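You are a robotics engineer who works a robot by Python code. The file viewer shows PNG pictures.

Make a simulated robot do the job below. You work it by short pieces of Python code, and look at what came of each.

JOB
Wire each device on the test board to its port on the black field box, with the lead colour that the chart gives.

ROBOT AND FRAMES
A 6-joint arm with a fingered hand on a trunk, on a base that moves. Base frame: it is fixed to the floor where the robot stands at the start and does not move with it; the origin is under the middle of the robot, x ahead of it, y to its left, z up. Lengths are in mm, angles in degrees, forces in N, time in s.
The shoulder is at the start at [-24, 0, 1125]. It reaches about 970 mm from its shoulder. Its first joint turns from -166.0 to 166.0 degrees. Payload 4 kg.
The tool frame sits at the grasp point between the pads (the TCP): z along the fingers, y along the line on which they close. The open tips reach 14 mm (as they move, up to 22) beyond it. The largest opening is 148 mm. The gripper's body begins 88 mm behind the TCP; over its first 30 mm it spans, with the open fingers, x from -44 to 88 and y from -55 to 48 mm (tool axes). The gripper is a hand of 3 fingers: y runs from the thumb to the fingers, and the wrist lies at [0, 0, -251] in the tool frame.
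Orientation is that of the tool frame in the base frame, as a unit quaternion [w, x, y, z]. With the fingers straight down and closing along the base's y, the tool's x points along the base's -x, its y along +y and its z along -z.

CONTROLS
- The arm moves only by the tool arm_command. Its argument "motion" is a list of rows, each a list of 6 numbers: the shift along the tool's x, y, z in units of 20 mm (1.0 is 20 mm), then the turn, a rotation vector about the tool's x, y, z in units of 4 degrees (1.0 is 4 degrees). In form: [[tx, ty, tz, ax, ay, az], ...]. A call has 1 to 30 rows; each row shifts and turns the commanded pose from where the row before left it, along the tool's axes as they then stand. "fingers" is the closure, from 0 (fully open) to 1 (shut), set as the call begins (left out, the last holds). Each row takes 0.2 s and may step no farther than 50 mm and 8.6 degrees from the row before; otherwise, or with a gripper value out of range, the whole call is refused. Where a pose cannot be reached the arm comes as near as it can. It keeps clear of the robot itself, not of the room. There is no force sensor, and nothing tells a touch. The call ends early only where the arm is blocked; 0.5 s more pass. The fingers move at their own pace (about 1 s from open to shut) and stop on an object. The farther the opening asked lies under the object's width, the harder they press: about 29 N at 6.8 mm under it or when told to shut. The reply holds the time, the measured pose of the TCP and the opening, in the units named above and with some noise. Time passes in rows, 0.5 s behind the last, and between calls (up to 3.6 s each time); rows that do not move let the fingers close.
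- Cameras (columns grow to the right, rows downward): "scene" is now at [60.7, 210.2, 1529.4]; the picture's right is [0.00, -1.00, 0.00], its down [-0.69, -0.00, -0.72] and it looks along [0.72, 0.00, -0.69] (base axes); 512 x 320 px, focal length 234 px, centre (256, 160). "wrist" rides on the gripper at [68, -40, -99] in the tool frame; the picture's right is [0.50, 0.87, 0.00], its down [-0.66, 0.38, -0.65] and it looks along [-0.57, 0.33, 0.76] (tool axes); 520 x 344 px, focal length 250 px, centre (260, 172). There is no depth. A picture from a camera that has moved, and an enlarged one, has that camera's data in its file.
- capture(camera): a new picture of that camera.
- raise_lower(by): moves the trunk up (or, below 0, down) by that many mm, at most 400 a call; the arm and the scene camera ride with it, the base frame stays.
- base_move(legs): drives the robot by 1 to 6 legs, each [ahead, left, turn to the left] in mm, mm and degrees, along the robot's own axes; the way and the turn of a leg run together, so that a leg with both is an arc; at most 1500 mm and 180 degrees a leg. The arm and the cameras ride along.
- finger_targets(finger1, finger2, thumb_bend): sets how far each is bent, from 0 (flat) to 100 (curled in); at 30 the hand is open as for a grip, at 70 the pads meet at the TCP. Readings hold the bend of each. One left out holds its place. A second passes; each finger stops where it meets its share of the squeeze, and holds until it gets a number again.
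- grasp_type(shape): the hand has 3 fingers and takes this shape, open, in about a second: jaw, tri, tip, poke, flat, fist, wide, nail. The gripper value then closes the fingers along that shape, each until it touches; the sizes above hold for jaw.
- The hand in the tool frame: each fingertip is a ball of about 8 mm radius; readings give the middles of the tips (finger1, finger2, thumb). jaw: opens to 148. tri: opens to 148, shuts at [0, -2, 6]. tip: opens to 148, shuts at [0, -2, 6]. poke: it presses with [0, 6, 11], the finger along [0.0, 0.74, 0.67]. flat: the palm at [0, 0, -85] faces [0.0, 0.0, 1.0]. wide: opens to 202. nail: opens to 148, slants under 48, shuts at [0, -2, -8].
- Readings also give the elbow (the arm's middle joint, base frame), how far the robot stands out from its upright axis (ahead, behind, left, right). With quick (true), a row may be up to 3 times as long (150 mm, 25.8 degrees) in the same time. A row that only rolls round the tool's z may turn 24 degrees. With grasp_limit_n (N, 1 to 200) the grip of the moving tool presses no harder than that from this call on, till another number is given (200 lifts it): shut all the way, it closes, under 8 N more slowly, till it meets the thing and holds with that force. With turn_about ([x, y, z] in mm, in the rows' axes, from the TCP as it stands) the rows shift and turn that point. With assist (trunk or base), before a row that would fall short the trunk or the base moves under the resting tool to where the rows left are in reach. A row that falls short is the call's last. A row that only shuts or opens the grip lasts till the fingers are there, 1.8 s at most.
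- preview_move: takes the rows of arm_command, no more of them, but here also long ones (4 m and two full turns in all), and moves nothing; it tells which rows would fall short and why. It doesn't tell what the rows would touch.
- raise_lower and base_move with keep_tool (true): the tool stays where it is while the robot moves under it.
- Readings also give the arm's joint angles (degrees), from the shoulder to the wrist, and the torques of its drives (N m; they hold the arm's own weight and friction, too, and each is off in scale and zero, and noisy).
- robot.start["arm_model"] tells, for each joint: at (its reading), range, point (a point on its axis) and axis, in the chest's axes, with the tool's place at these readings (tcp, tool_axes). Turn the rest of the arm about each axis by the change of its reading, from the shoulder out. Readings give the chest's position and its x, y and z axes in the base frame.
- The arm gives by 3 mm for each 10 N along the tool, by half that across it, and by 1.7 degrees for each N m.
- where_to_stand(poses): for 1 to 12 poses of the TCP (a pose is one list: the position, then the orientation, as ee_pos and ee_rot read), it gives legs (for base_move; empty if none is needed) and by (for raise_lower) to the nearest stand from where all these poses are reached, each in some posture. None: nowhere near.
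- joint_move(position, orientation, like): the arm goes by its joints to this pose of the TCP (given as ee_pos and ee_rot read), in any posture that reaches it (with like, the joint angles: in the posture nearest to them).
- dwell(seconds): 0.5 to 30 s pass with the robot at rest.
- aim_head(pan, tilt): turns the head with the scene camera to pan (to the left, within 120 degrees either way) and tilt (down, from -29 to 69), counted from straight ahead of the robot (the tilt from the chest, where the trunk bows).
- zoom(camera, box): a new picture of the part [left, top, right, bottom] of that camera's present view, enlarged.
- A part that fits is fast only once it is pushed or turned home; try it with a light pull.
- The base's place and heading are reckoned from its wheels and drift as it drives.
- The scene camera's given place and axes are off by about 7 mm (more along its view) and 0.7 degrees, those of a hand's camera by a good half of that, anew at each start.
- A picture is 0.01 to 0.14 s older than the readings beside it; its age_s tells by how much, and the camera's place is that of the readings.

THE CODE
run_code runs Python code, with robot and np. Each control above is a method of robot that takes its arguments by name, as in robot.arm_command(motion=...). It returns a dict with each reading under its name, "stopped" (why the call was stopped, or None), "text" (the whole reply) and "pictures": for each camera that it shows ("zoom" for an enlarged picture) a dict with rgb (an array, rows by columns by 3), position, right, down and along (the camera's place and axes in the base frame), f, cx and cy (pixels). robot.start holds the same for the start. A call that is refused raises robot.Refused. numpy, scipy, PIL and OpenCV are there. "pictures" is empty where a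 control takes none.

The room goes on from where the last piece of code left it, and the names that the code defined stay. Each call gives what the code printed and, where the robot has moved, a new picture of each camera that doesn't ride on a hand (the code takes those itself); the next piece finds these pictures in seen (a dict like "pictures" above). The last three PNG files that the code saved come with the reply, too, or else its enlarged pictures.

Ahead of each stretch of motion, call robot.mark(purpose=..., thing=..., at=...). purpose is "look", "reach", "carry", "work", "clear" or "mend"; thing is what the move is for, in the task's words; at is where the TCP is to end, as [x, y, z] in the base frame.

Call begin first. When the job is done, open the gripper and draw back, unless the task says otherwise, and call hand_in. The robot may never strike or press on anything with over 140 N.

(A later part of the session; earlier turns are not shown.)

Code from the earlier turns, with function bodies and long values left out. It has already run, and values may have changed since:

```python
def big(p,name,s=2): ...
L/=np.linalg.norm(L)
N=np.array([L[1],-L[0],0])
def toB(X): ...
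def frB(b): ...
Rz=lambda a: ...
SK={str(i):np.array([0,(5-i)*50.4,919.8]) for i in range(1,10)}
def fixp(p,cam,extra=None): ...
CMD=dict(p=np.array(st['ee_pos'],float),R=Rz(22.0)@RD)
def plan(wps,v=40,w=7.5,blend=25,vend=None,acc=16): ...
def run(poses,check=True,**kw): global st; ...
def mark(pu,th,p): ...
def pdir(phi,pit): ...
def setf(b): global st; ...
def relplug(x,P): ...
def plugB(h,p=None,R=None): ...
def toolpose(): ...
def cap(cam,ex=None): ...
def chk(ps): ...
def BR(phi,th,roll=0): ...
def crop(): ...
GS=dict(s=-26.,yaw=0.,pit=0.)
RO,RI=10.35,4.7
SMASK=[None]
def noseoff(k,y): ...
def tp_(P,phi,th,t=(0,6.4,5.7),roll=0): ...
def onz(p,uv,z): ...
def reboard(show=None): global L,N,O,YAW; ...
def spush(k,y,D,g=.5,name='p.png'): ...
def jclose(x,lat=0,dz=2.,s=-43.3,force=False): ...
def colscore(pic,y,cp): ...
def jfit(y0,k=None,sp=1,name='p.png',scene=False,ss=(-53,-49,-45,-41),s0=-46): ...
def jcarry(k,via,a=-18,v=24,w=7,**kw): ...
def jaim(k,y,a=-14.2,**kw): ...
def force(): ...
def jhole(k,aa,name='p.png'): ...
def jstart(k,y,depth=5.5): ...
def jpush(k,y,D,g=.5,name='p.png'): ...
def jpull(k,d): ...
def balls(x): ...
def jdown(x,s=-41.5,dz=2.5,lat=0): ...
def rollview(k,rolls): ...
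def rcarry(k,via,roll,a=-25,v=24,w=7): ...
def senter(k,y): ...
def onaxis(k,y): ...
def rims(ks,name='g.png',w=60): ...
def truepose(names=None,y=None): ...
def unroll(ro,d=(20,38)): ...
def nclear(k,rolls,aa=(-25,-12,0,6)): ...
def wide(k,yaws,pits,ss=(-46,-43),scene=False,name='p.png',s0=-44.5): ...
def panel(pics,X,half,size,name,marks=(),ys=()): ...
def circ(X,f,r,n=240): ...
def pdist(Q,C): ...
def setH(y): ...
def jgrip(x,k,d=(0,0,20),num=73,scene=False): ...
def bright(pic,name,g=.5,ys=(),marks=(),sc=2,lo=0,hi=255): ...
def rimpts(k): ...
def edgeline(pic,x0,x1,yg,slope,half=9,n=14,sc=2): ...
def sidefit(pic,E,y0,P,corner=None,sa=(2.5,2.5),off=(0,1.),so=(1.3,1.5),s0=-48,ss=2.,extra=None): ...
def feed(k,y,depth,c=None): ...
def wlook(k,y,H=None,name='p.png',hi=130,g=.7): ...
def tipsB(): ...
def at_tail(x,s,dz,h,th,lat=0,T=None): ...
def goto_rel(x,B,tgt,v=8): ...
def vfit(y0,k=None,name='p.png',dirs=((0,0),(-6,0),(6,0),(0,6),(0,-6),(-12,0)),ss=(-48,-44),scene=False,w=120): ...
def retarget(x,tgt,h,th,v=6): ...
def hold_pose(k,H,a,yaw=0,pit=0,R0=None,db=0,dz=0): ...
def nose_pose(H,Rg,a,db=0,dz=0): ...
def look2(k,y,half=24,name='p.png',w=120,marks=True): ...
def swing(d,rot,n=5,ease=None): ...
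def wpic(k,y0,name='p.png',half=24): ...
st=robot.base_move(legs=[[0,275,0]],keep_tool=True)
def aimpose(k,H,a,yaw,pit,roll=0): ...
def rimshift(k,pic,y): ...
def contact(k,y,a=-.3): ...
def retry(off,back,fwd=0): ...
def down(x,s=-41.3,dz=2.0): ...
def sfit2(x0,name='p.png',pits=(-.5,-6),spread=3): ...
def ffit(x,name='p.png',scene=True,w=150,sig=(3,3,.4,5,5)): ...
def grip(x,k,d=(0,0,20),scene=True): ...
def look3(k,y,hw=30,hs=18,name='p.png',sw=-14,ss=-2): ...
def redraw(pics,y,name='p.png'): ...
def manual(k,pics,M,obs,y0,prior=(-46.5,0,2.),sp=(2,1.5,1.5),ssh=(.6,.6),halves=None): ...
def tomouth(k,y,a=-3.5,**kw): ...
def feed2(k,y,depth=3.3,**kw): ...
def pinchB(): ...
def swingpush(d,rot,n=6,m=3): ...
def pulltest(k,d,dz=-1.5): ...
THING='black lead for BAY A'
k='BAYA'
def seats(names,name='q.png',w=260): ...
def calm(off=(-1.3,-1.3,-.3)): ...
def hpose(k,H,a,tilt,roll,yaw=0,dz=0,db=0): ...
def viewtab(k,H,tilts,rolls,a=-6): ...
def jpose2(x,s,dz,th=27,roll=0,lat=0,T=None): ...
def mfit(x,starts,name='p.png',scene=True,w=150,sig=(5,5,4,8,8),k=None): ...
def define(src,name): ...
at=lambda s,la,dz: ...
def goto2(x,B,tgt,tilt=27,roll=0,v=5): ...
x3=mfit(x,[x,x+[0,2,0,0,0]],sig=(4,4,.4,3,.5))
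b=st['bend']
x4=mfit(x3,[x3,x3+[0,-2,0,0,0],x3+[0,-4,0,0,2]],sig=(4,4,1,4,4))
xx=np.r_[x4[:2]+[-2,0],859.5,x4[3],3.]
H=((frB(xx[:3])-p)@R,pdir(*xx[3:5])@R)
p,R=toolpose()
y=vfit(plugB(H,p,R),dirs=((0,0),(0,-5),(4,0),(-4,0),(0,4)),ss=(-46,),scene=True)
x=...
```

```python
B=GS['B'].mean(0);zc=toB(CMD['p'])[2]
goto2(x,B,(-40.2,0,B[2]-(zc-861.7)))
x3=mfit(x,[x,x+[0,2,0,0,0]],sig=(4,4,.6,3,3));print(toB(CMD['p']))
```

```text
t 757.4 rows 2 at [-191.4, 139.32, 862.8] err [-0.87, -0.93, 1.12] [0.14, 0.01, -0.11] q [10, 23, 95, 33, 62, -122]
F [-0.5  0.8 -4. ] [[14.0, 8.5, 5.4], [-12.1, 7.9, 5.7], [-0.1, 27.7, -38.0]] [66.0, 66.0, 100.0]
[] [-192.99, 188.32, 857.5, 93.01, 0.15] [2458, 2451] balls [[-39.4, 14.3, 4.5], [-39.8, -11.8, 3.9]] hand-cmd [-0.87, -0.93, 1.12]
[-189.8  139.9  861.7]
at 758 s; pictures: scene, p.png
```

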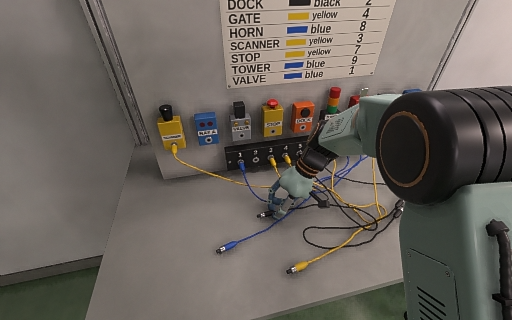

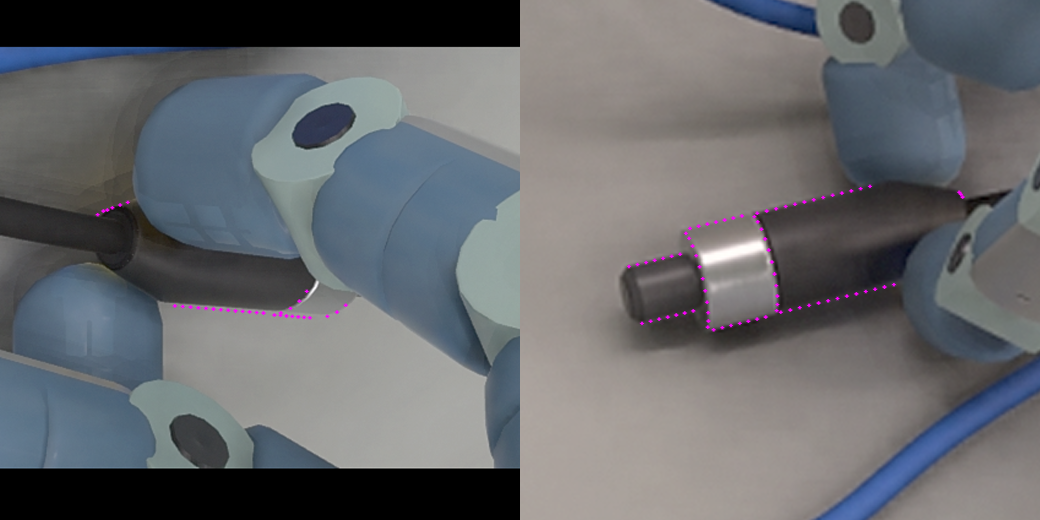

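```python
T=np.array(st['fingertips'])[:2].mean(0);c=CMD['p']+CMD['R']@T;Rg=BR(x[3],27,-2.2)
run([(c-Rg@T+[0,0,-.2],Rg)]);print(force(),st['fingertips'],st['bend'])
```

```text
t 758.4 rows 1 at [-191.48, 139.14, 862.1] err [-1.6, -1.24, 1.39] [0.13, 0.22, -0.01] q [10, 22, 97, 34, 59, -124]
[ 0.7  0.4 -4.3] [[13.2, 9.3, 3.9], [-12.5, 7.9, 5.2], [-0.1, 27.7, -38.0]] [66.0, 66.0, 100.0]
at 759 s; pictures: scene
```

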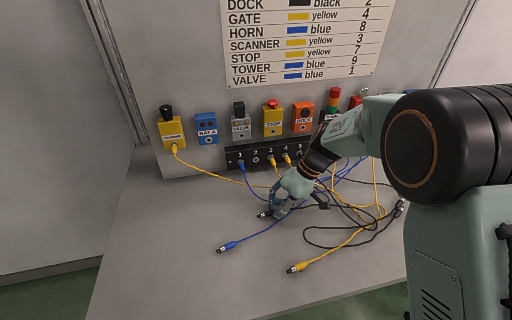

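```python
setf([100,100,None]);print(force())
x4=mfit(x3,[x3,x3+[0,-2,0,0,0],x3+[0,-4,0,0,2],x3+[0,-3,1,0,5]],sig=(4,4,1,4,4))
```

```text
bend [75.0, 86.0, 100.0] tips [[0.8, -0.4, -3.2], [13.8, -7.9, -18.5], [-0.1, 28.1, -40.5]] 
[ 0.2 -0.1 -0.5]
[] [-191.43, 186.77, 857.53, 92.76, 3.07] [-878, -909, -917, -936] balls [[-50.8, 2.1, 7.9], [-63.9, 15.4, 18.4]] hand-cmd [-0.36, -2.42, -1.44]
at 761 s; pictures: scene, p.png
```

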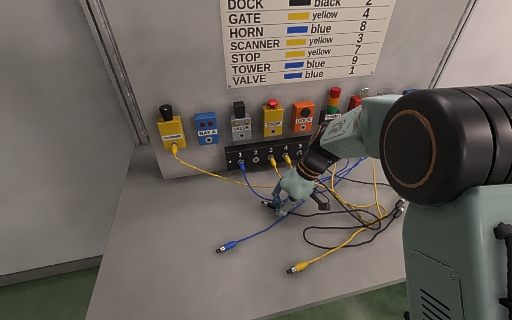

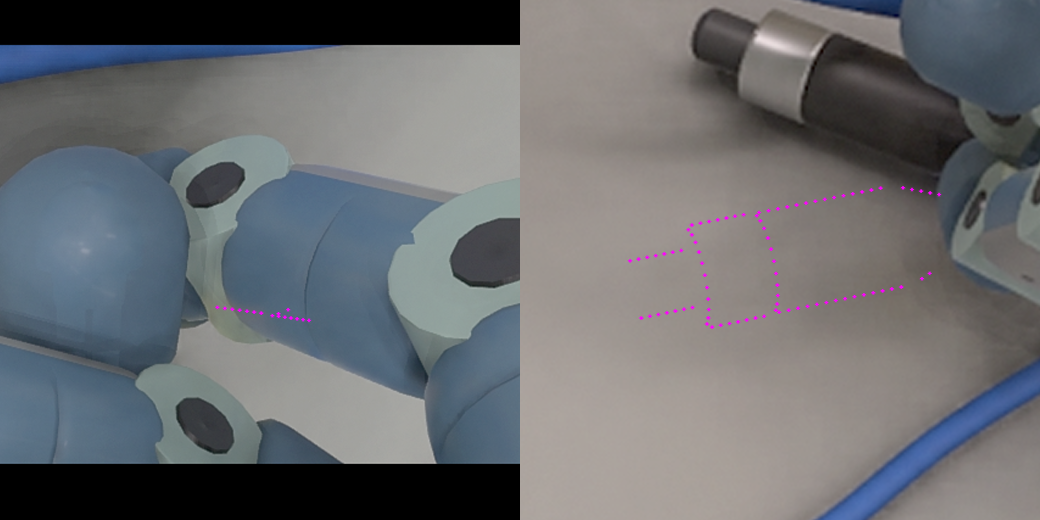

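```python
setf([62,62,None]);run([(CMD['p']+[0,0,6],CMD['R']),(CMD['p']+[0,0,13],CMD['R'])]);print(force(),st['fingertips']);GS['tq']=np.array(st['joint torques'])
zz=fixp(dict(robot.zoom(camera='scene',box=[240,180,320,235])['pictures']['zoom']),'scene',None);bright(zz,'p1.png',.6,sc=2)
bright(cap('wrist'),'w.png',.6)
```

```text
bend [55.0, 59.0, 100.0] tips [[29.9, 16.9, 9.5], [-24.8, 13.3, 6.9], [-0.3, 28.3, -37.4]] 
t 763.0 rows 2 at [-190.35, 139.54, 874.3] err [-0.6, -0.33, -0.49] [-0.06, 0.15, 0.01] q [10, 21, 97, 34, 60, -123]
[-0.1  0.1 -0.2] [[27.3, 13.5, 9.2], [-19.1, 10.0, 6.1], [-0.3, 28.3, -37.4]]
at 763 s; pictures: scene, p1.png, w.png
```

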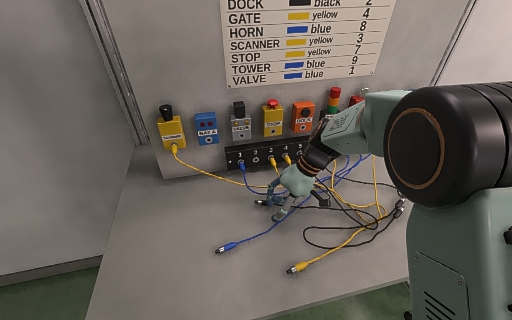

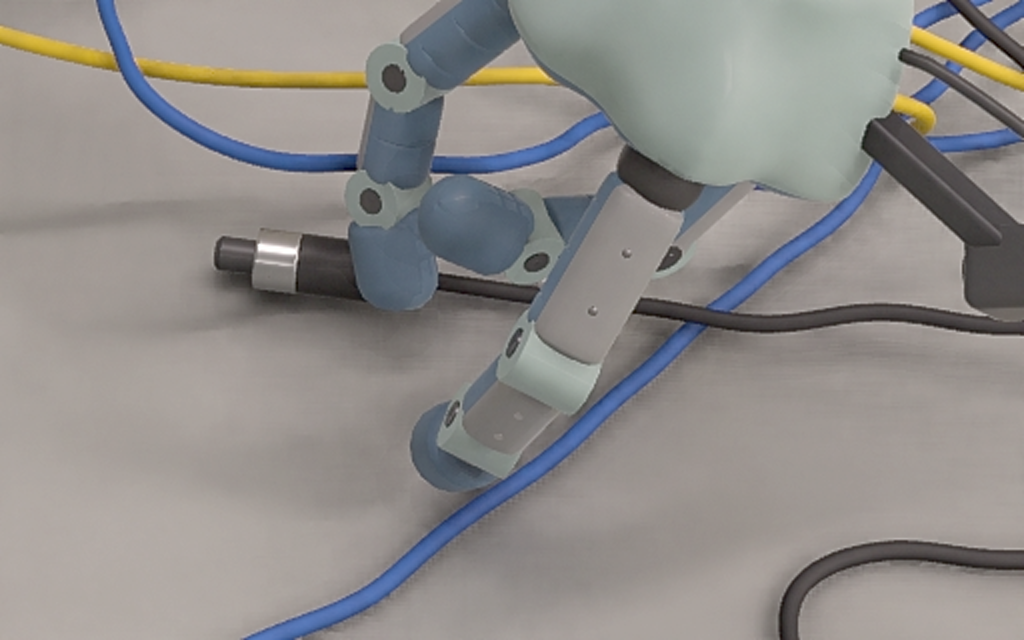

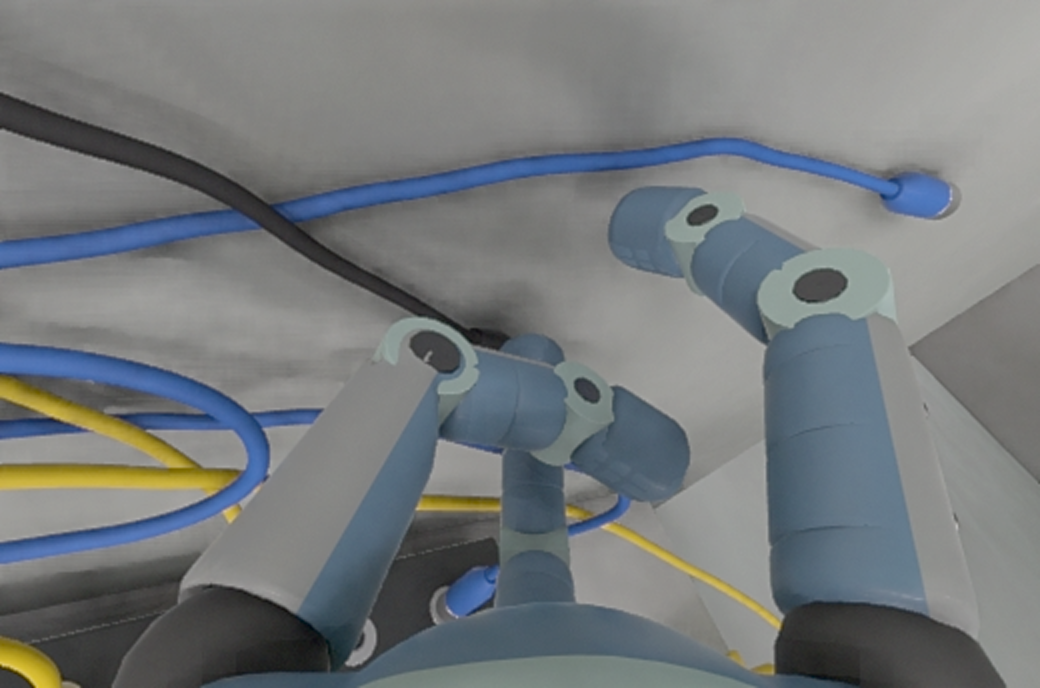

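```python
A=onz(zz,(256/2,257/2),857.3);Bq=onz(zz,(440/2,283/2),857.3);h=np.degrees(np.arctan2(*(A-Bq)[1::-1]));print(A,Bq,h)
x=sfit2((A[0],A[1],h),name='p1.png',pits=(-.5,),spread=2)
T63=np.array([0,9.8,6.2])
pg,Rg=jpose2(np.r_[x[:2],857.3,x[3],0],-26,3.3,27,0,T=T63);pg+=.9*N+.9*L
mark('mend',THING,pg)
ps=plan([(CMD['p']+[0,0,12],CMD['R']),(pg+[0,0,24],Rg),(pg+[0,0,16],Rg)],v=12,w=5,blend=6);chk(ps);run(ps);setf([63,63,None])
x=mfit(np.r_[x[:2],857.3,x[3],-.3],[np.r_[x[:2],857.3,x[3],-.3],np.r_[x[0],x[1]+1.5,857.3,x[3],-.3]],sig=(4,4,.5,3,.5));print(toB(CMD['p']))
```

```text
[-142.2  183.6  857.3] [-161.7  139.7  857.3] 65.95346948660587
[-142.38, 183.33, 857.17, 67.19, 0.35] [2164, 2164, 2164, 2163] tail [-159.44, 142.77, 856.91]
q min [8, 18, 96, 33, 50, -122, 0] max [10, 20, 99, 37, 61, -99, 0]
t 764.9 rows 7 at [-156.99, 148.59, 875.8] err [-0.96, -1.3, -1.52] [0.05, 0.12, -0.3] q [8, 19, 99, 38, 50, -100]
bend [63.0, 63.0, 100.0] tips [[17.5, 10.4, 6.3], [-18.1, 10.6, 6.1], [-0.3, 28.3, -37.4]] 
[] [-142.87, 183.47, 857.61, 66.14, -0.13] [3032, 3029] balls [[-25.8, 16.1, 17.2], [-25.2, -19.5, 17.4]] hand-cmd [-0.61, -1.21, -1.92]
[-156.   149.6  877.7]
at 766 s; pictures: scene, p1.png, p.png
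```

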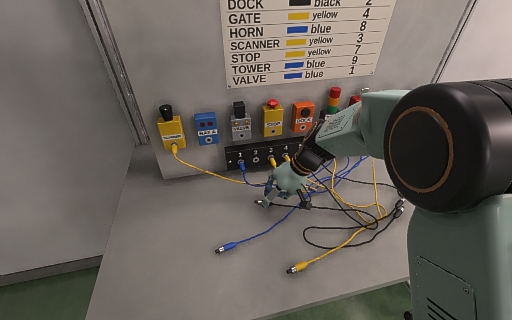

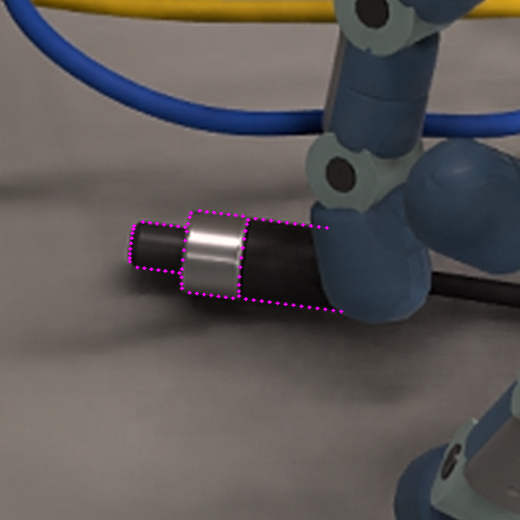

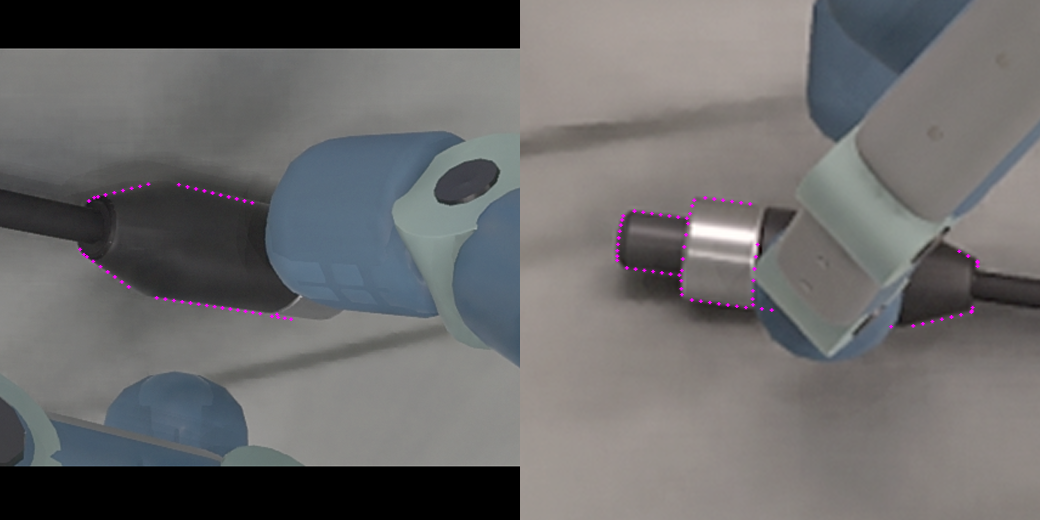

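```python
B=GS['B'].mean(0);zc=toB(CMD['p'])[2];GS['tq']=np.array(st['joint torques'])
goto2(x,B,(-25,0,B[2]-(zc-862.9)),v=7)
x3=mfit(x,[x,x+[0,1,0,0,0]],sig=(4,4,.6,3,1));print(toB(CMD['p']))
```

```text
t 766.8 rows 3 at [-158.81, 150.5, 861.7] err [-1.4, -0.6, -0.9] [0.14, 0.14, -0.05] q [8, 20, 101, 39, 47, -100]
F [-0.   0.  -0.2] [[17.5, 10.4, 6.3], [-18.1, 10.6, 6.1], [-0.3, 28.3, -37.4]] [63.0, 63.0, 100.0]
[] [-142.75, 183.42, 857.29, 65.51, -0.39] [2860, 2856] balls [[-25.0, 18.7, 3.7], [-24.6, -16.9, 3.9]] hand-cmd [-1.4, -0.6, -0.9]
[-157.6  150.8  862.9]
at 767 s; pictures: scene, p.png
```

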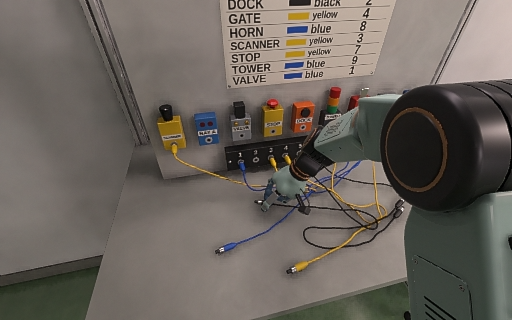

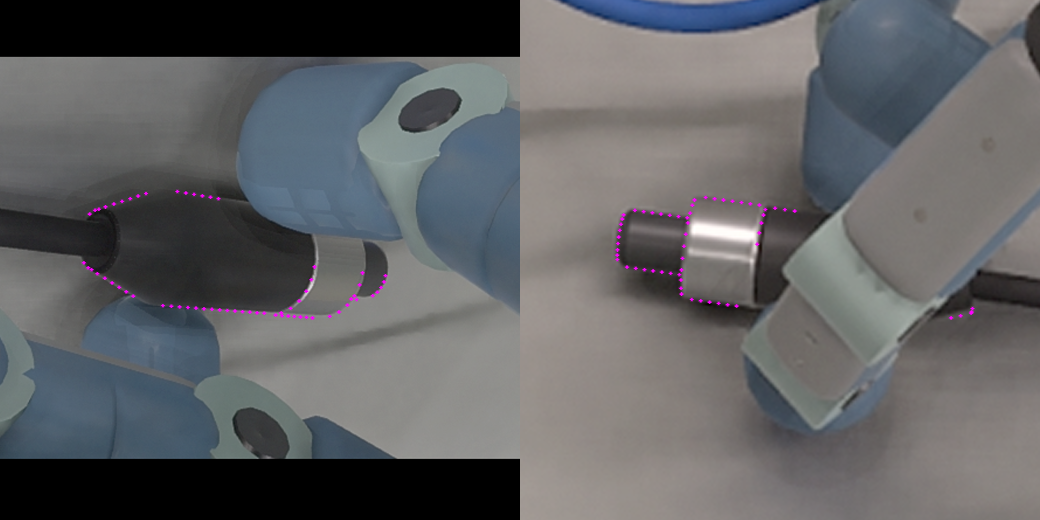

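```python
setf([66.5,66.5,None]);print(force())
b=st['bend']
if abs(b[0]-b[1])<=1.01:
    setf([100,100,None]);print(force())
x4=mfit(x3,[x3,x3+[-1,-2,0,0,0],x3+[-2,-4,0,0,0]],sig=(4,4,1,4,3))
```

```text
bend [66.0, 66.0, 100.0] tips [[13.5, 7.6, 5.9], [-12.5, 7.3, 6.6], [-0.3, 28.3, -37.4]] 
[-0.7 -0.4 -1.9]
bend [68.0, 69.0, 100.0] tips [[13.5, 3.1, 4.0], [-12.9, 1.9, 3.2], [-0.3, 28.3, -37.4]] 
[-0.2 -1.6 -2.6]
[] [-144.98, 178.03, 856.97, 62.01, -0.91] [2644, 1863, 376] balls [[-27.1, 13.2, 3.2], [-26.7, -13.2, 3.3]] hand-cmd [-1.23, -0.18, -0.17]
at 769 s; pictures: scene, p.png
```

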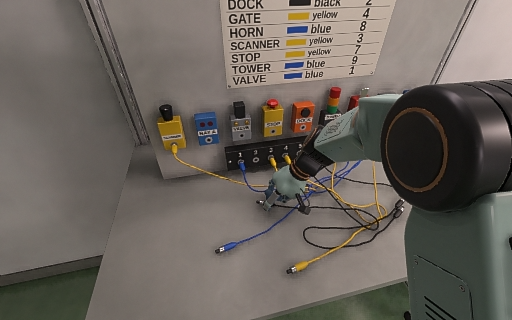

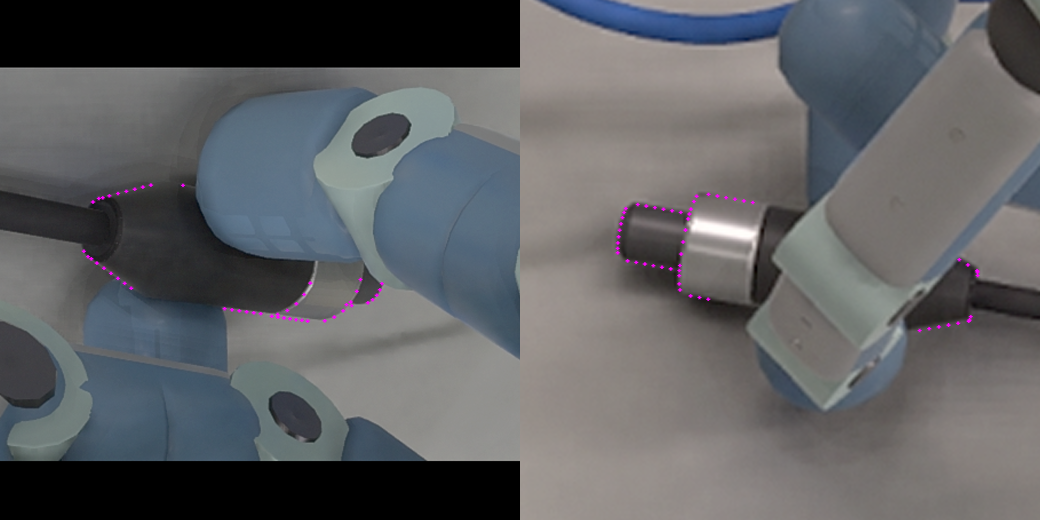

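```python
def hfit(H,scene=True,name='p.png',var=((0,0,0,0,0),(0,0,0,0,-6),(0,0,0,0,6),(0,0,0,6,0),(0,0,0,-6,0)),kk=None):
    """held plug: fit from the last in-hand pose, turned about the pinch"""
    p,R=toolpose();y0=plugB(H,p,R);P=p+R@np.array(st['fingertips'])[:2].mean(0);q=relplug(y0,P);S=[]
    for v in var:
        h,pt=y0[3]+v[3],y0[4]+v[4];f=pdir(h,pt);l=pdir(h+90,0);S.append(np.r_[toB(P-np.stack([f,l,np.cross(f,l)],1)@(q+v[:3])),h,pt])
    SMASK[0]=kk
    try: y=mfit(y0,S,name=name,scene=scene,sig=(4,4,4,8,8),w=130)
    finally: SMASK[0]=None
    p,R,ex,ks=truepose(None,y);f=pdir(*y[3:5])@R;GS.update(p=p,R=R,y=y,H=((frB(y[:3])-p)@R,f),s=GS['B'].mean(0)[0])
    print('in hand: yaw %.1f tilt %.1f'%(np.degrees(np.arcsin(f[0])),np.degrees(np.arctan2(f[2],f[1]))),st['fingertips'][:2],st['bend']);return y
mark('carry',THING,frB(SK[k]+[-55,0,0]));p,R=toolpose();H=((frB(x4[:3])-p)@R,pdir(*x4[3:5])@R)
run(plan([(CMD['p']-5*N+[0,0,25],CMD['R'])],v=9))
y=hfit(H)
```

```text
t 770.4 rows 4 at [-162.67, 150.0, 888.3] err [-0.11, -0.49, 0.55] [0.14, 0.17, -0.15] q [8, 17, 100, 37, 50, -98]
[] [-149.68, 177.36, 880.94, 62.56, -4.04] [3379, 3378, 3378, 1291, 1273] balls [[-26.5, 12.9, 3.5], [-26.6, -12.5, 3.7]] hand-cmd [-0.11, -0.49, 0.55]
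in hand: yaw -3.4 tilt 31.1 [[13.5, 3.1, 4.0], [-11.8, 1.8, 3.1]] [68.0, 69.0, 100.0]
at 770 s; pictures: scene, p.png
```

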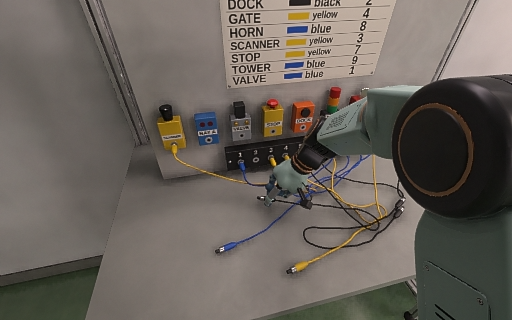

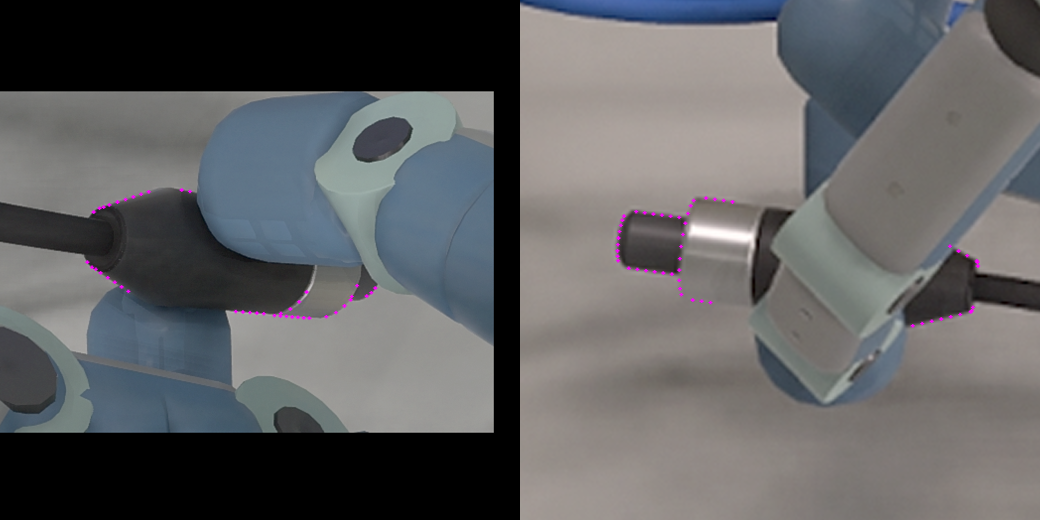

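```python
H=GS['H'];TJ=np.array(st['fingertips'])[:2].mean(0)
viewtab(k,H,(24,28),(15,22,30,40))
p1,R1=hpose(k,H,-20,26,24);mark('carry',THING,p1)
via=[((-185,185,985),40,27,5),((-140,285,1015),3,26,22)]
ps=plan([tp_(P,ph,th,TJ,ro) for P,ph,th,ro in via]+[(p1,R1)],v=22,w=6,blend=30);chk(ps);print(len(ps))
run(ps);big(cap('wrist'),'w.png')
y=hfit(H,kk=k,var=[(0,0,0,a,b) for a in (-8,0,8) for b in (-8,0,8,16)]);print(y[:3]-SK[k],noseoff(k,y))
```

```text
24 15 [-3, -3, -3, -5] [-14, 21, 72, 6, 50, 14] 0.0 front -25
24 22 [1, 1, 1, -1] [-11, 20, 74, 18, 47, 6] 0.0 front -25
24 30 [1, 0, 0, 2] [-8, 19, 77, 31, 46, -3] 0.0 front -25
24 40 [-2, -3, -2, 2] [-4, 20, 81, 48, 47, -15] 0.0 front -25
28 15 [-4, -4, -3, -4] [-15, 18, 77, 5, 42, 15] 0.0 front -29
28 22 [1, 0, 0, -1] [-12, 18, 80, 17, 40, 7] 0.0 front -29
28 30 [3, 1, 0, 2] [-9, 17, 82, 33, 39, -5] 0.0 front -29
28 40 [-1, -1, -2, 2] [-5, 18, 85, 52, 41, -18] 0.0 front -29
q min [-11, 2, 81, 21, 38, -95, 0] max [8, 16, 105, 37, 49, 4, 0]
17
t 774.2 rows 17 at [-60.28, 297.18, 1015.8] err [1.01, -0.41, -0.45] [0.0, 0.05, -0.25] q [-11, 16, 81, 21, 42, 4]
[] [-28.38, 301.02, 1007.24, 1.69, -2.78] [1833, 1799, 1687, 1648, 1631] balls [[-27.8, 8.6, 10.4], [-29.0, -12.8, 1.2]] hand-cmd [1.01, -0.41, -0.45]
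in hand: yaw 0.7 tilt 29.3 [[11.5, 2.5, 3.8], [-11.8, 1.8, 3.1]] [69.0, 69.0, 100.0]
[-28.3   1.   -0.8] [-17.3   1.3  -1.3]
at 774 s; pictures: scene, w.png, p.png
```

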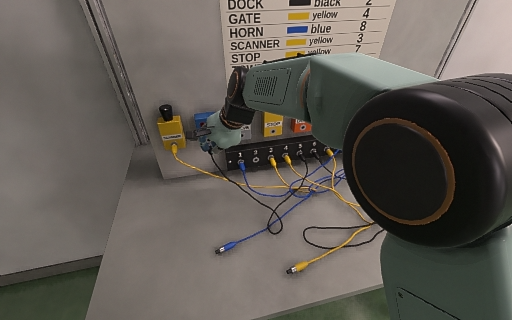

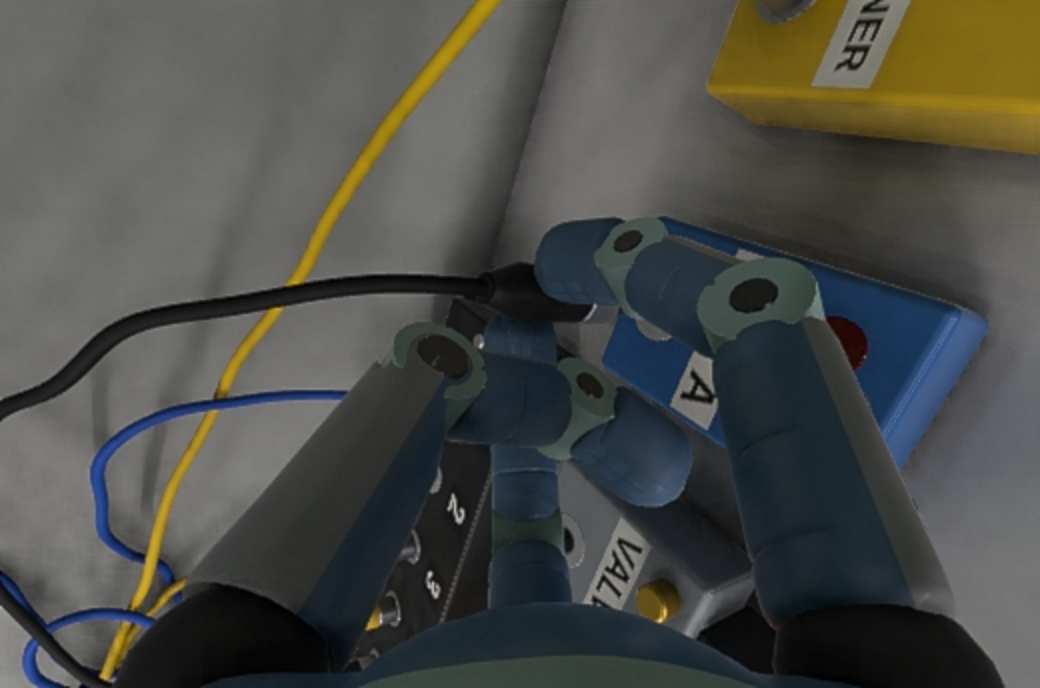

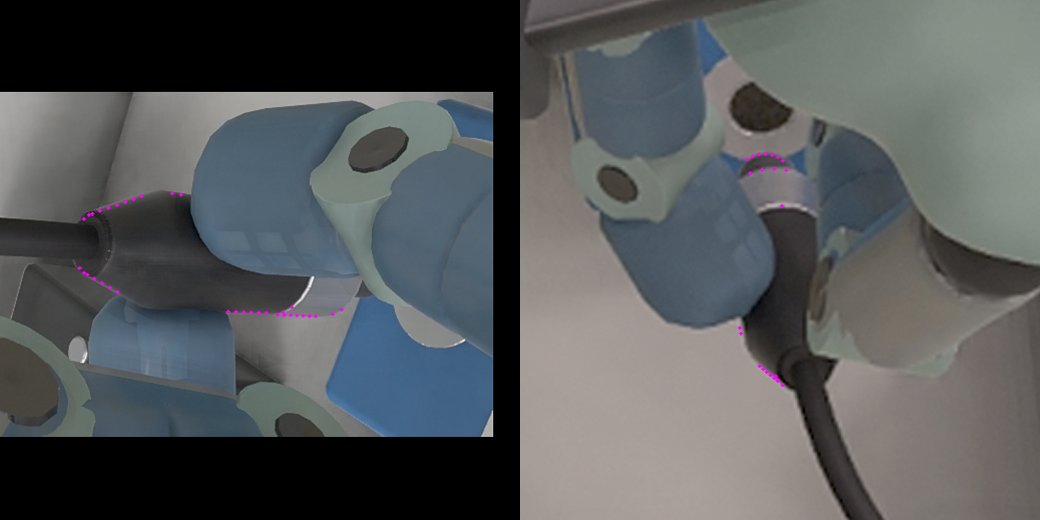

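```python
pics,M=look3(k,y,hw=38,hs=20,sw=-12,ss=8)
```

```text
[] ring [-28.33, 1.02, -0.76] [ 1.7 -2.8] nose [-17.35, 1.34, -1.29]
at 774 s; pictures: p.png
```

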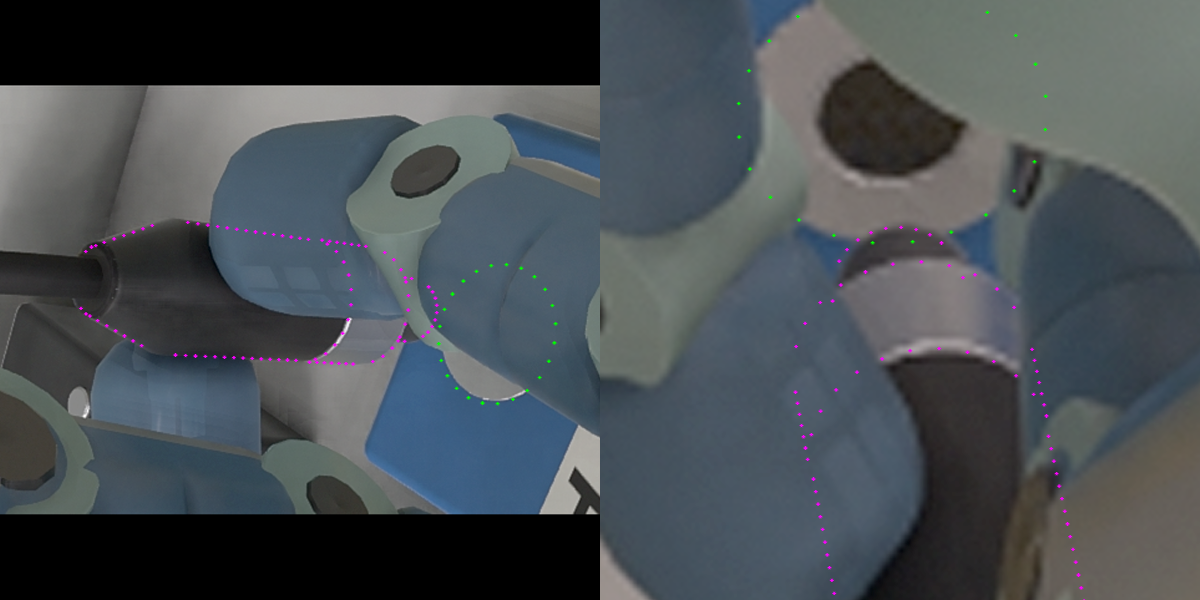

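```python
obs=[dict(side=[(180,354),(260,358),(310,360)],rear=[(349,320),(342,340),(328,354)],tail=[(97,280)],rim=[(444,352),(455,379),(475,396),(497,400),(520,393)]),
     dict(nose=[(245,265),(270,238),(305,229),(340,238),(362,257)],front=[(250,287),(290,266),(330,260),(375,272),(410,297)],rear=[(285,365),(310,355),(345,354),(385,361),(415,374)],rim=[(250,237),(350,235),(385,213),(165,42),(190,22)])]
y=manual(k,pics,M,obs,y,prior=(-28,-2,5.5),sp=(3,2.5,2.5),ssh=(1.2,.4))
def enter(k,y,depth=4,up=(0,0),**kw):
    H=GS['H'];o=noseoff(k,y);GS['tq']=np.array(st['joint torques']);mark('work',THING,CMD['p']+(11-o[0])*N);p0=CMD['p'].copy();R0=CMD['R'];c=(up[0]-o[1])*L+[0,0,up[1]-o[2]]
    A=[o[0]+(-3.5-o[0])*u for u in ((.45,.85) if o[0]<-9 else ())]+[-2.2,.6,depth]
    run([(p0+(a-o[0])*N+c*min(1,(i+1)*.65),R0) for i,a in enumerate(A)]);print(st['fingertips'],st['bend'],'F',force());p,R,ex,ks=truepose(None,y);y0=plugB(H,p,R);return (y0,)+look3(k,y0,**kw)
o=noseoff(k,y)
if np.hypot(o[1],o[2])<4: y,pics,M=enter(k,y,4,(-.2,.5),hw=38,hs=20,sw=-12,ss=0)
```

```text
[] ring [-27.69, 0.44, -1.36] ang [ 1.6 -2.4] nose [-16.7, 0.74, -1.82] shift [ 0.5 -0.4 -0.1  0. ] rms 0.56 sd [0.6 0.1 0.4 0.4 0.4] P [-29.   -1.5   6.6]
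in hand yaw 0.7 tilt 28.9
t 775.6 rows 5 at [-39.93, 296.35, 1016.8] err [0.51, -0.48, -1.8] [0.16, -0.02, -0.21] q [-10, 20, 76, 21, 44, 4]
[[11.5, 2.5, 3.8], [-11.8, 1.8, 3.1], [0.2, 28.6, -38.7]] [69.0, 69.0, 100.0] F [-0.2 -0.1  1.3]
[] ring [-7.48, -0.52, -0.35] [ 1.6 -2.3] nose [3.51, -0.21, -0.79]
at 776 s; pictures: scene, p.png
```

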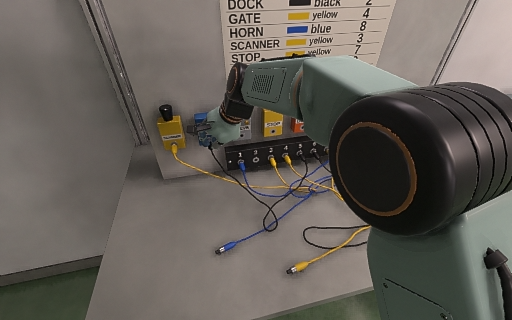

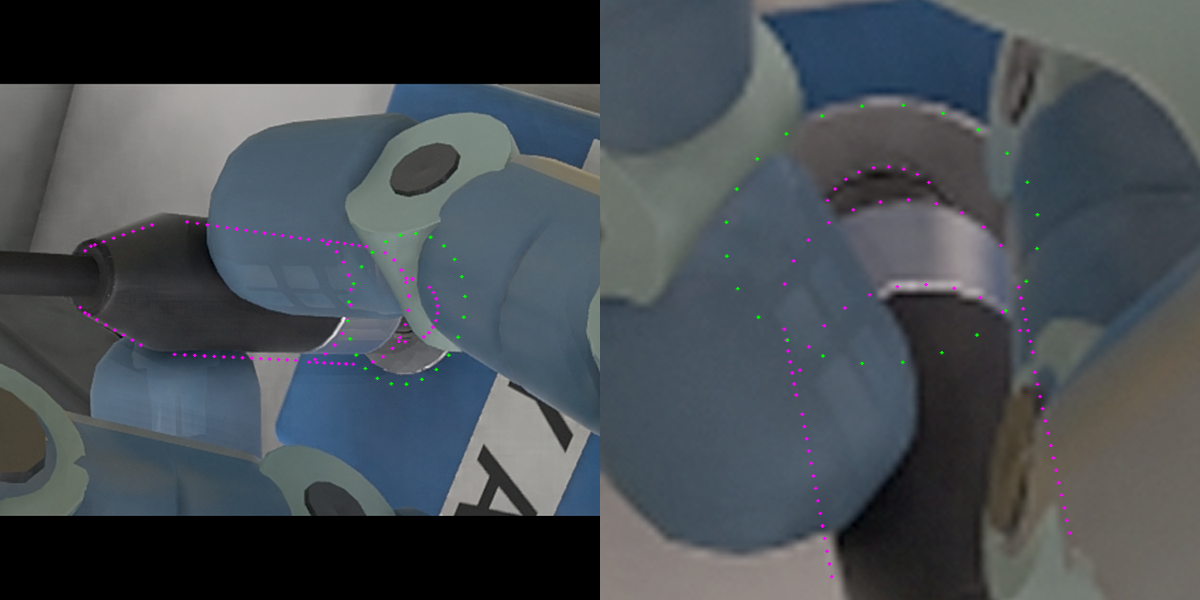

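```python
p0=CMD['p'].copy();R0=CMD['R'];dn=np.sin(np.radians(24))*L-[0,0,np.cos(np.radians(24))]
run([(p0+d*N+e*dn,R0) for d,e in ((3.5,.2),(7,.6),(10,1.2),(12,1.6))]);print(st['fingertips'],st['bend'],'F',force())
y0=np.r_[SK[k]+[-.3,0,0],0,0];pics,M=look3(k,y0,hw=38,hs=20,sw=-12,ss=-6)
```

```text
t 776.9 rows 4 at [-31.82, 295.9, 1014.5] err [-2.34, -1.86, -1.73] [-0.01, 0.08, -0.12] q [-10, 21, 73, 21, 45, 4]
[[10.6, -1.9, 2.6], [-11.3, -0.9, 2.5], [0.2, 28.6, -38.7]] [71.0, 70.0, 100.0] F [6.4 0.7 0.5]
[] ring [-0.3, 0.0, 0.0] [0. 0.] nose [10.7, 0.0, 0.0]
at 777 s; pictures: scene, p.png
```

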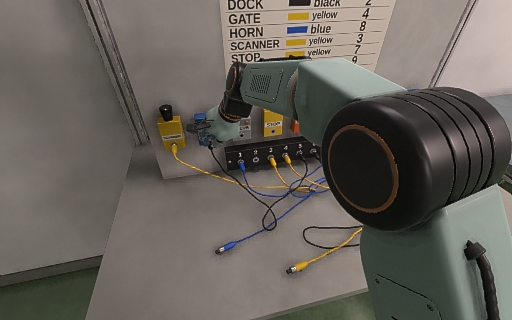

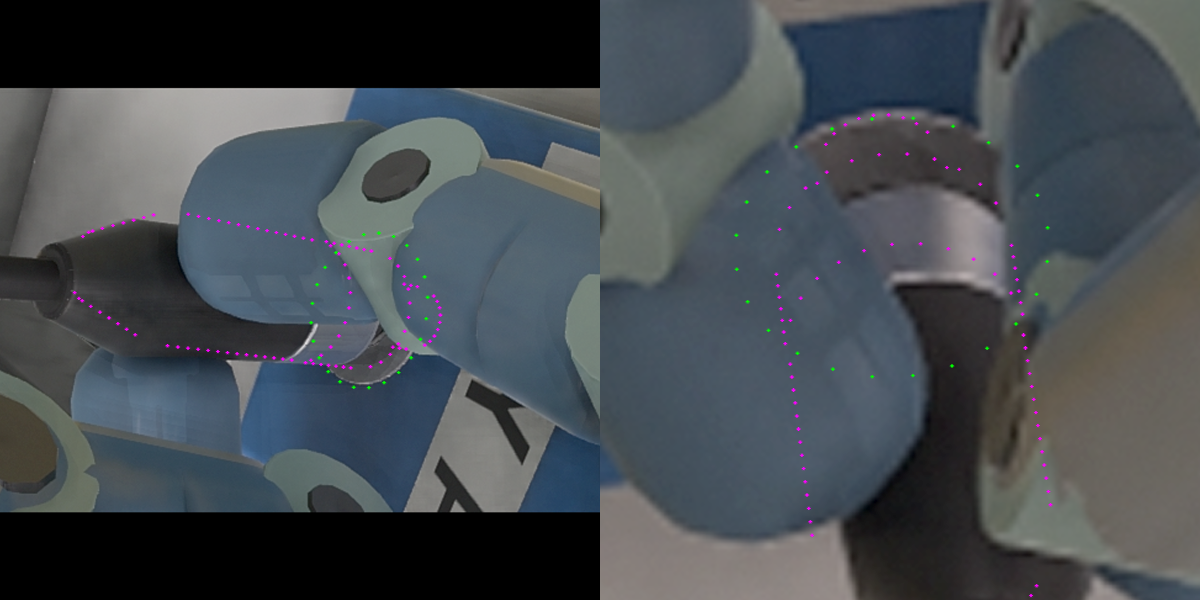

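```python
p0=CMD['p'].copy();R0=CMD['R']
run([(p0+d*N+e*(1.6*L-[0,0,.6]),R0) for d,e in ((2.5,.5),(5.5,1),(8,1))]);print(st['fingertips'],st['bend'],'F',force())
pics,M=look3(k,y0,hw=38,hs=20,sw=-12,ss=-6)
```

```text
t 778.2 rows 3 at [-20.99, 297.91, 1016.8] err [-0.21, -1.19, -0.1] [0.06, 0.02, -0.25] q [-10, 23, 70, 20, 46, 5]
[[11.0, -1.9, 1.9], [-12.6, -1.3, 2.0], [0.2, 28.6, -38.7]] [71.0, 70.0, 100.0] F [4.1 0.6 0.6]
[] ring [-0.3, 0.0, 0.0] [0. 0.] nose [10.7, 0.0, 0.0]
at 779 s; pictures: scene, p.png
```

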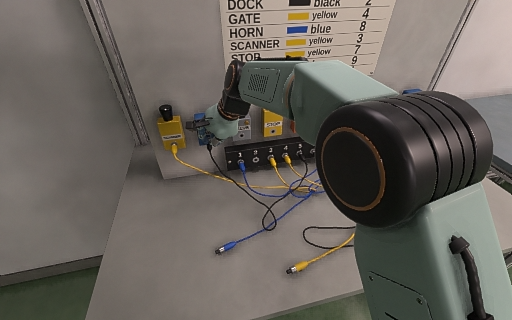

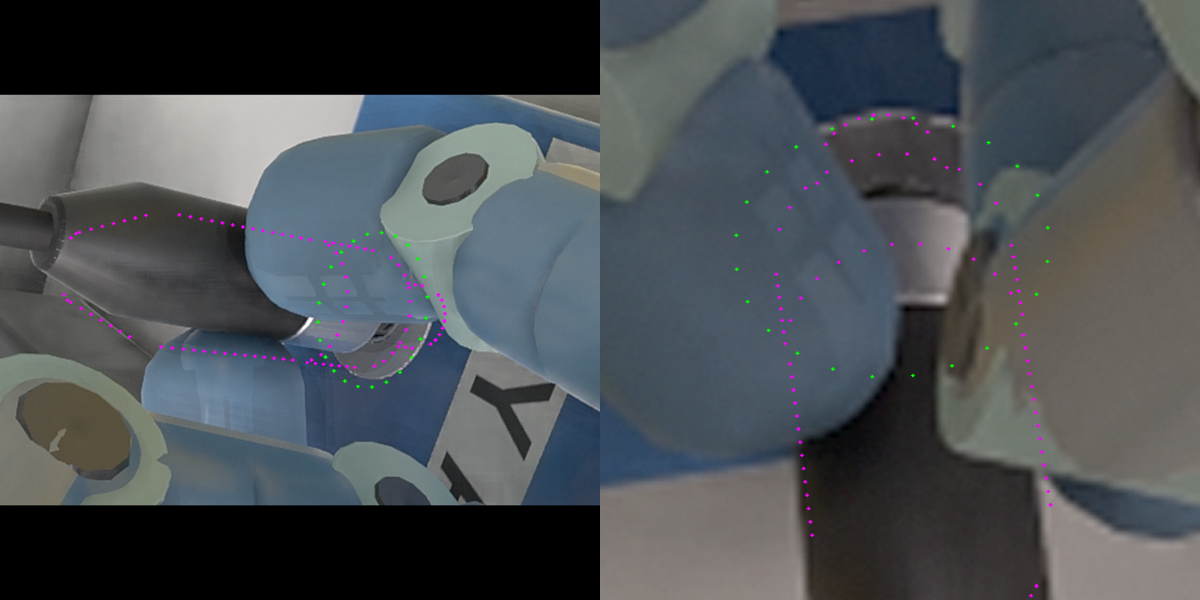

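```python
obs=[dict(side=[(170,322),(230,331),(280,338),(170,189),(230,203)],rear=[(310,318),(300,333)],front=[(375,325),(360,343),(345,351)],tail=[(50,232)],rim=[(345,365),(372,379),(400,372),(425,345)]),
     dict(front=[(275,198),(310,198),(345,204),(365,211)],rear=[(305,304),(335,304)],side=[(198,470),(205,560),(437,490),(447,570)],rim=[(230,127),(290,112),(350,122)])]
y=manual(k,pics,M,obs,np.r_[SK[k]+[-5,0,-1],0,10],prior=(-18,-2,9),sp=(6,6,6),ssh=(1.2,.6))
p,R,ex,ks=truepose(None,y);print(relplug(y,p+np.array(st['fingertips'])[:2]@R.T).round(1),pinchB(),RO,RI)
pics,M=look3(k,y,hw=38,hs=30,sw=-12,ss=-14)
```

```text
[] ring [-3.13, 0.33, -1.91] ang [-1.1  3.9] nose [7.84, 0.11, -1.16] shift [ 1.1 -1.   0.1 -0.4] rms 1.0 sd [0.5 0.2 0.4 0.4 0.8] P [-17.1  -2.5   9.6]
in hand yaw 0.8 tilt 22.0
[[-17.2   8.3  14.4]
 [-16.9 -13.3   4.8]] [-20.9  -1.8   6.5] 10.35 4.7
[] ring [-3.13, 0.33, -1.91] [-1.1  3.9] nose [7.84, 0.11, -1.16]
at 779 s; pictures: p.png
```

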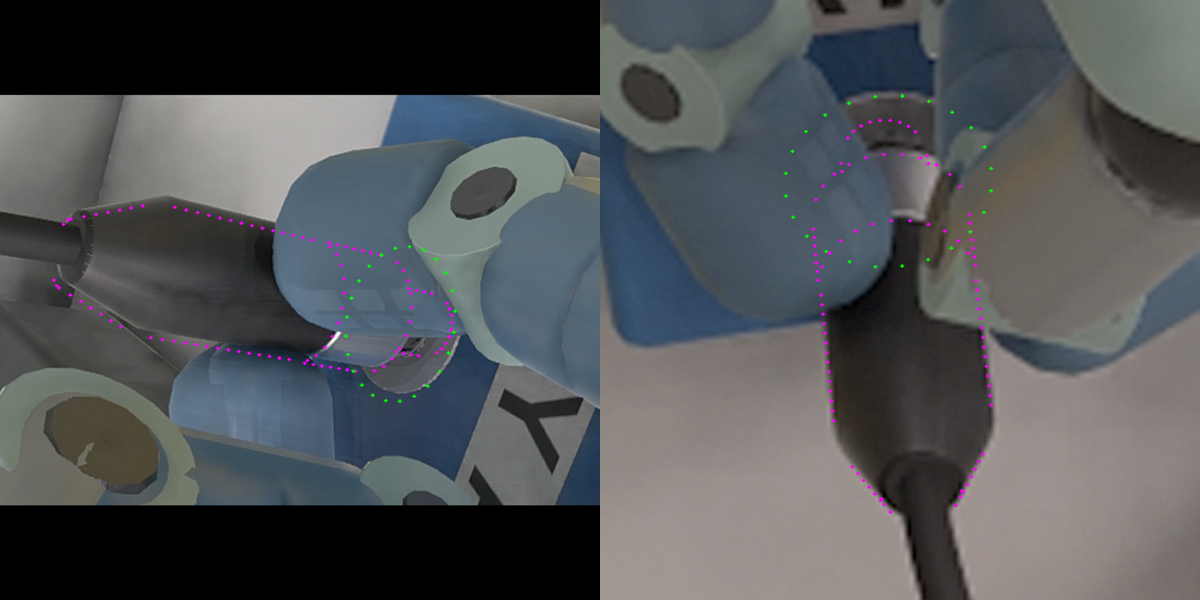

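```python
setf([64.5,64.5,None]);print(force())
pics,M=look3(k,y,hw=38,hs=30,sw=-12,ss=-14,name='p0.png')
P0_=pinchB();up=-dn;tgt=np.array([-42.5,.4,-4.8])+1.8*np.array([0,-np.sin(np.radians(24)),np.cos(np.radians(24))]);d=tgt-P0_;print(P0_,d)
```

```text
bend [64.0, 64.0, 100.0] tips [[17.1, 9.3, 5.4], [-16.5, 9.2, 5.3], [0.2, 28.6, -38.7]] 
[-1.  -1.   1.7]
[] ring [-3.13, 0.33, -1.91] [-1.1  3.9] nose [7.84, 0.11, -1.16]
[-9.6 -2.1  7.6] [-32.9   1.8 -10.8]
at 780 s; pictures: scene, p0.png
```

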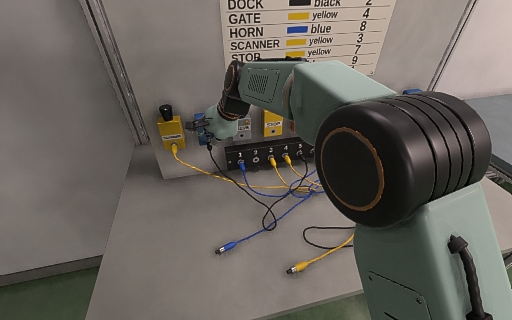

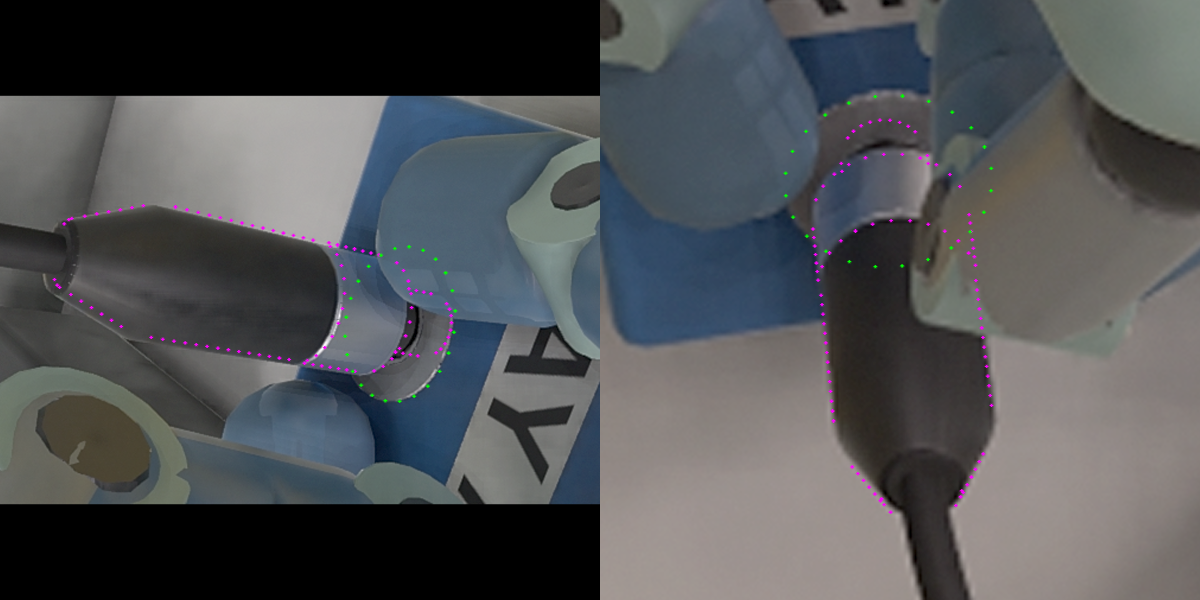

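```python
SMASK[0]=k
y=mfit(y,[y,y+[-1.5,0,1,0,0]],sig=(4,4,4,5,5),name='p0.png');SMASK[0]=None
print(y[:3]-SK[k],noseoff(k,y));B=GS['B'].mean(0);print(B)
tgt=np.array([-38.3,0,0])+1.8*np.array([0,-np.sin(np.radians(24)),np.cos(np.radians(24))])
f=pdir(*y[3:5]);l=pdir(y[3]+90,0);d=np.stack([f,l,np.cross(f,l)],1)@(tgt-B);print(d@Rz(YAW))
mark('work',THING,CMD['p']+d)
run(plan([(CMD['p']+(d@N)*N*.9,CMD['R']),(CMD['p']+d,CMD['R'])],v=9,blend=4));print(force())
SMASK[0]=k
y=mfit(y,[y,y+[-1,0,1,0,0]],sig=(4,4,4,5,5));SMASK[0]=None;print(y[:3]-SK[k])
```

```text
[] [-5.07, 300.12, 1006.67, -1.15, 1.83] [4062, 3942] balls [[-4.2, 13.0, 15.9], [-4.3, -17.7, 2.3]] hand-cmd [-0.19, -1.76, -0.97]
[-5.   0.1 -1.3] [ 6.  -0.1 -1. ]
[-4.3 -2.3  9.1]
[-33.8   2.3  -8.5]
t 781.1 rows 5 at [-52.93, 301.02, 1005.9] err [1.45, -0.7, -2.15] [0.04, -0.09, -0.19] q [-11, 18, 81, 22, 41, 4]
[-0.4 -0.3 -0.1]
[] [0.58, 300.45, 1004.72, -0.18, 7.03] [1871, 1863] balls [[-40.1, 14.5, 12.9], [-42.8, -14.7, -0.4]] hand-cmd [1.45, -0.7, -2.15]
[ 0.6  0.4 -3.3]
at 781 s; pictures: scene, p0.png, p.png
```

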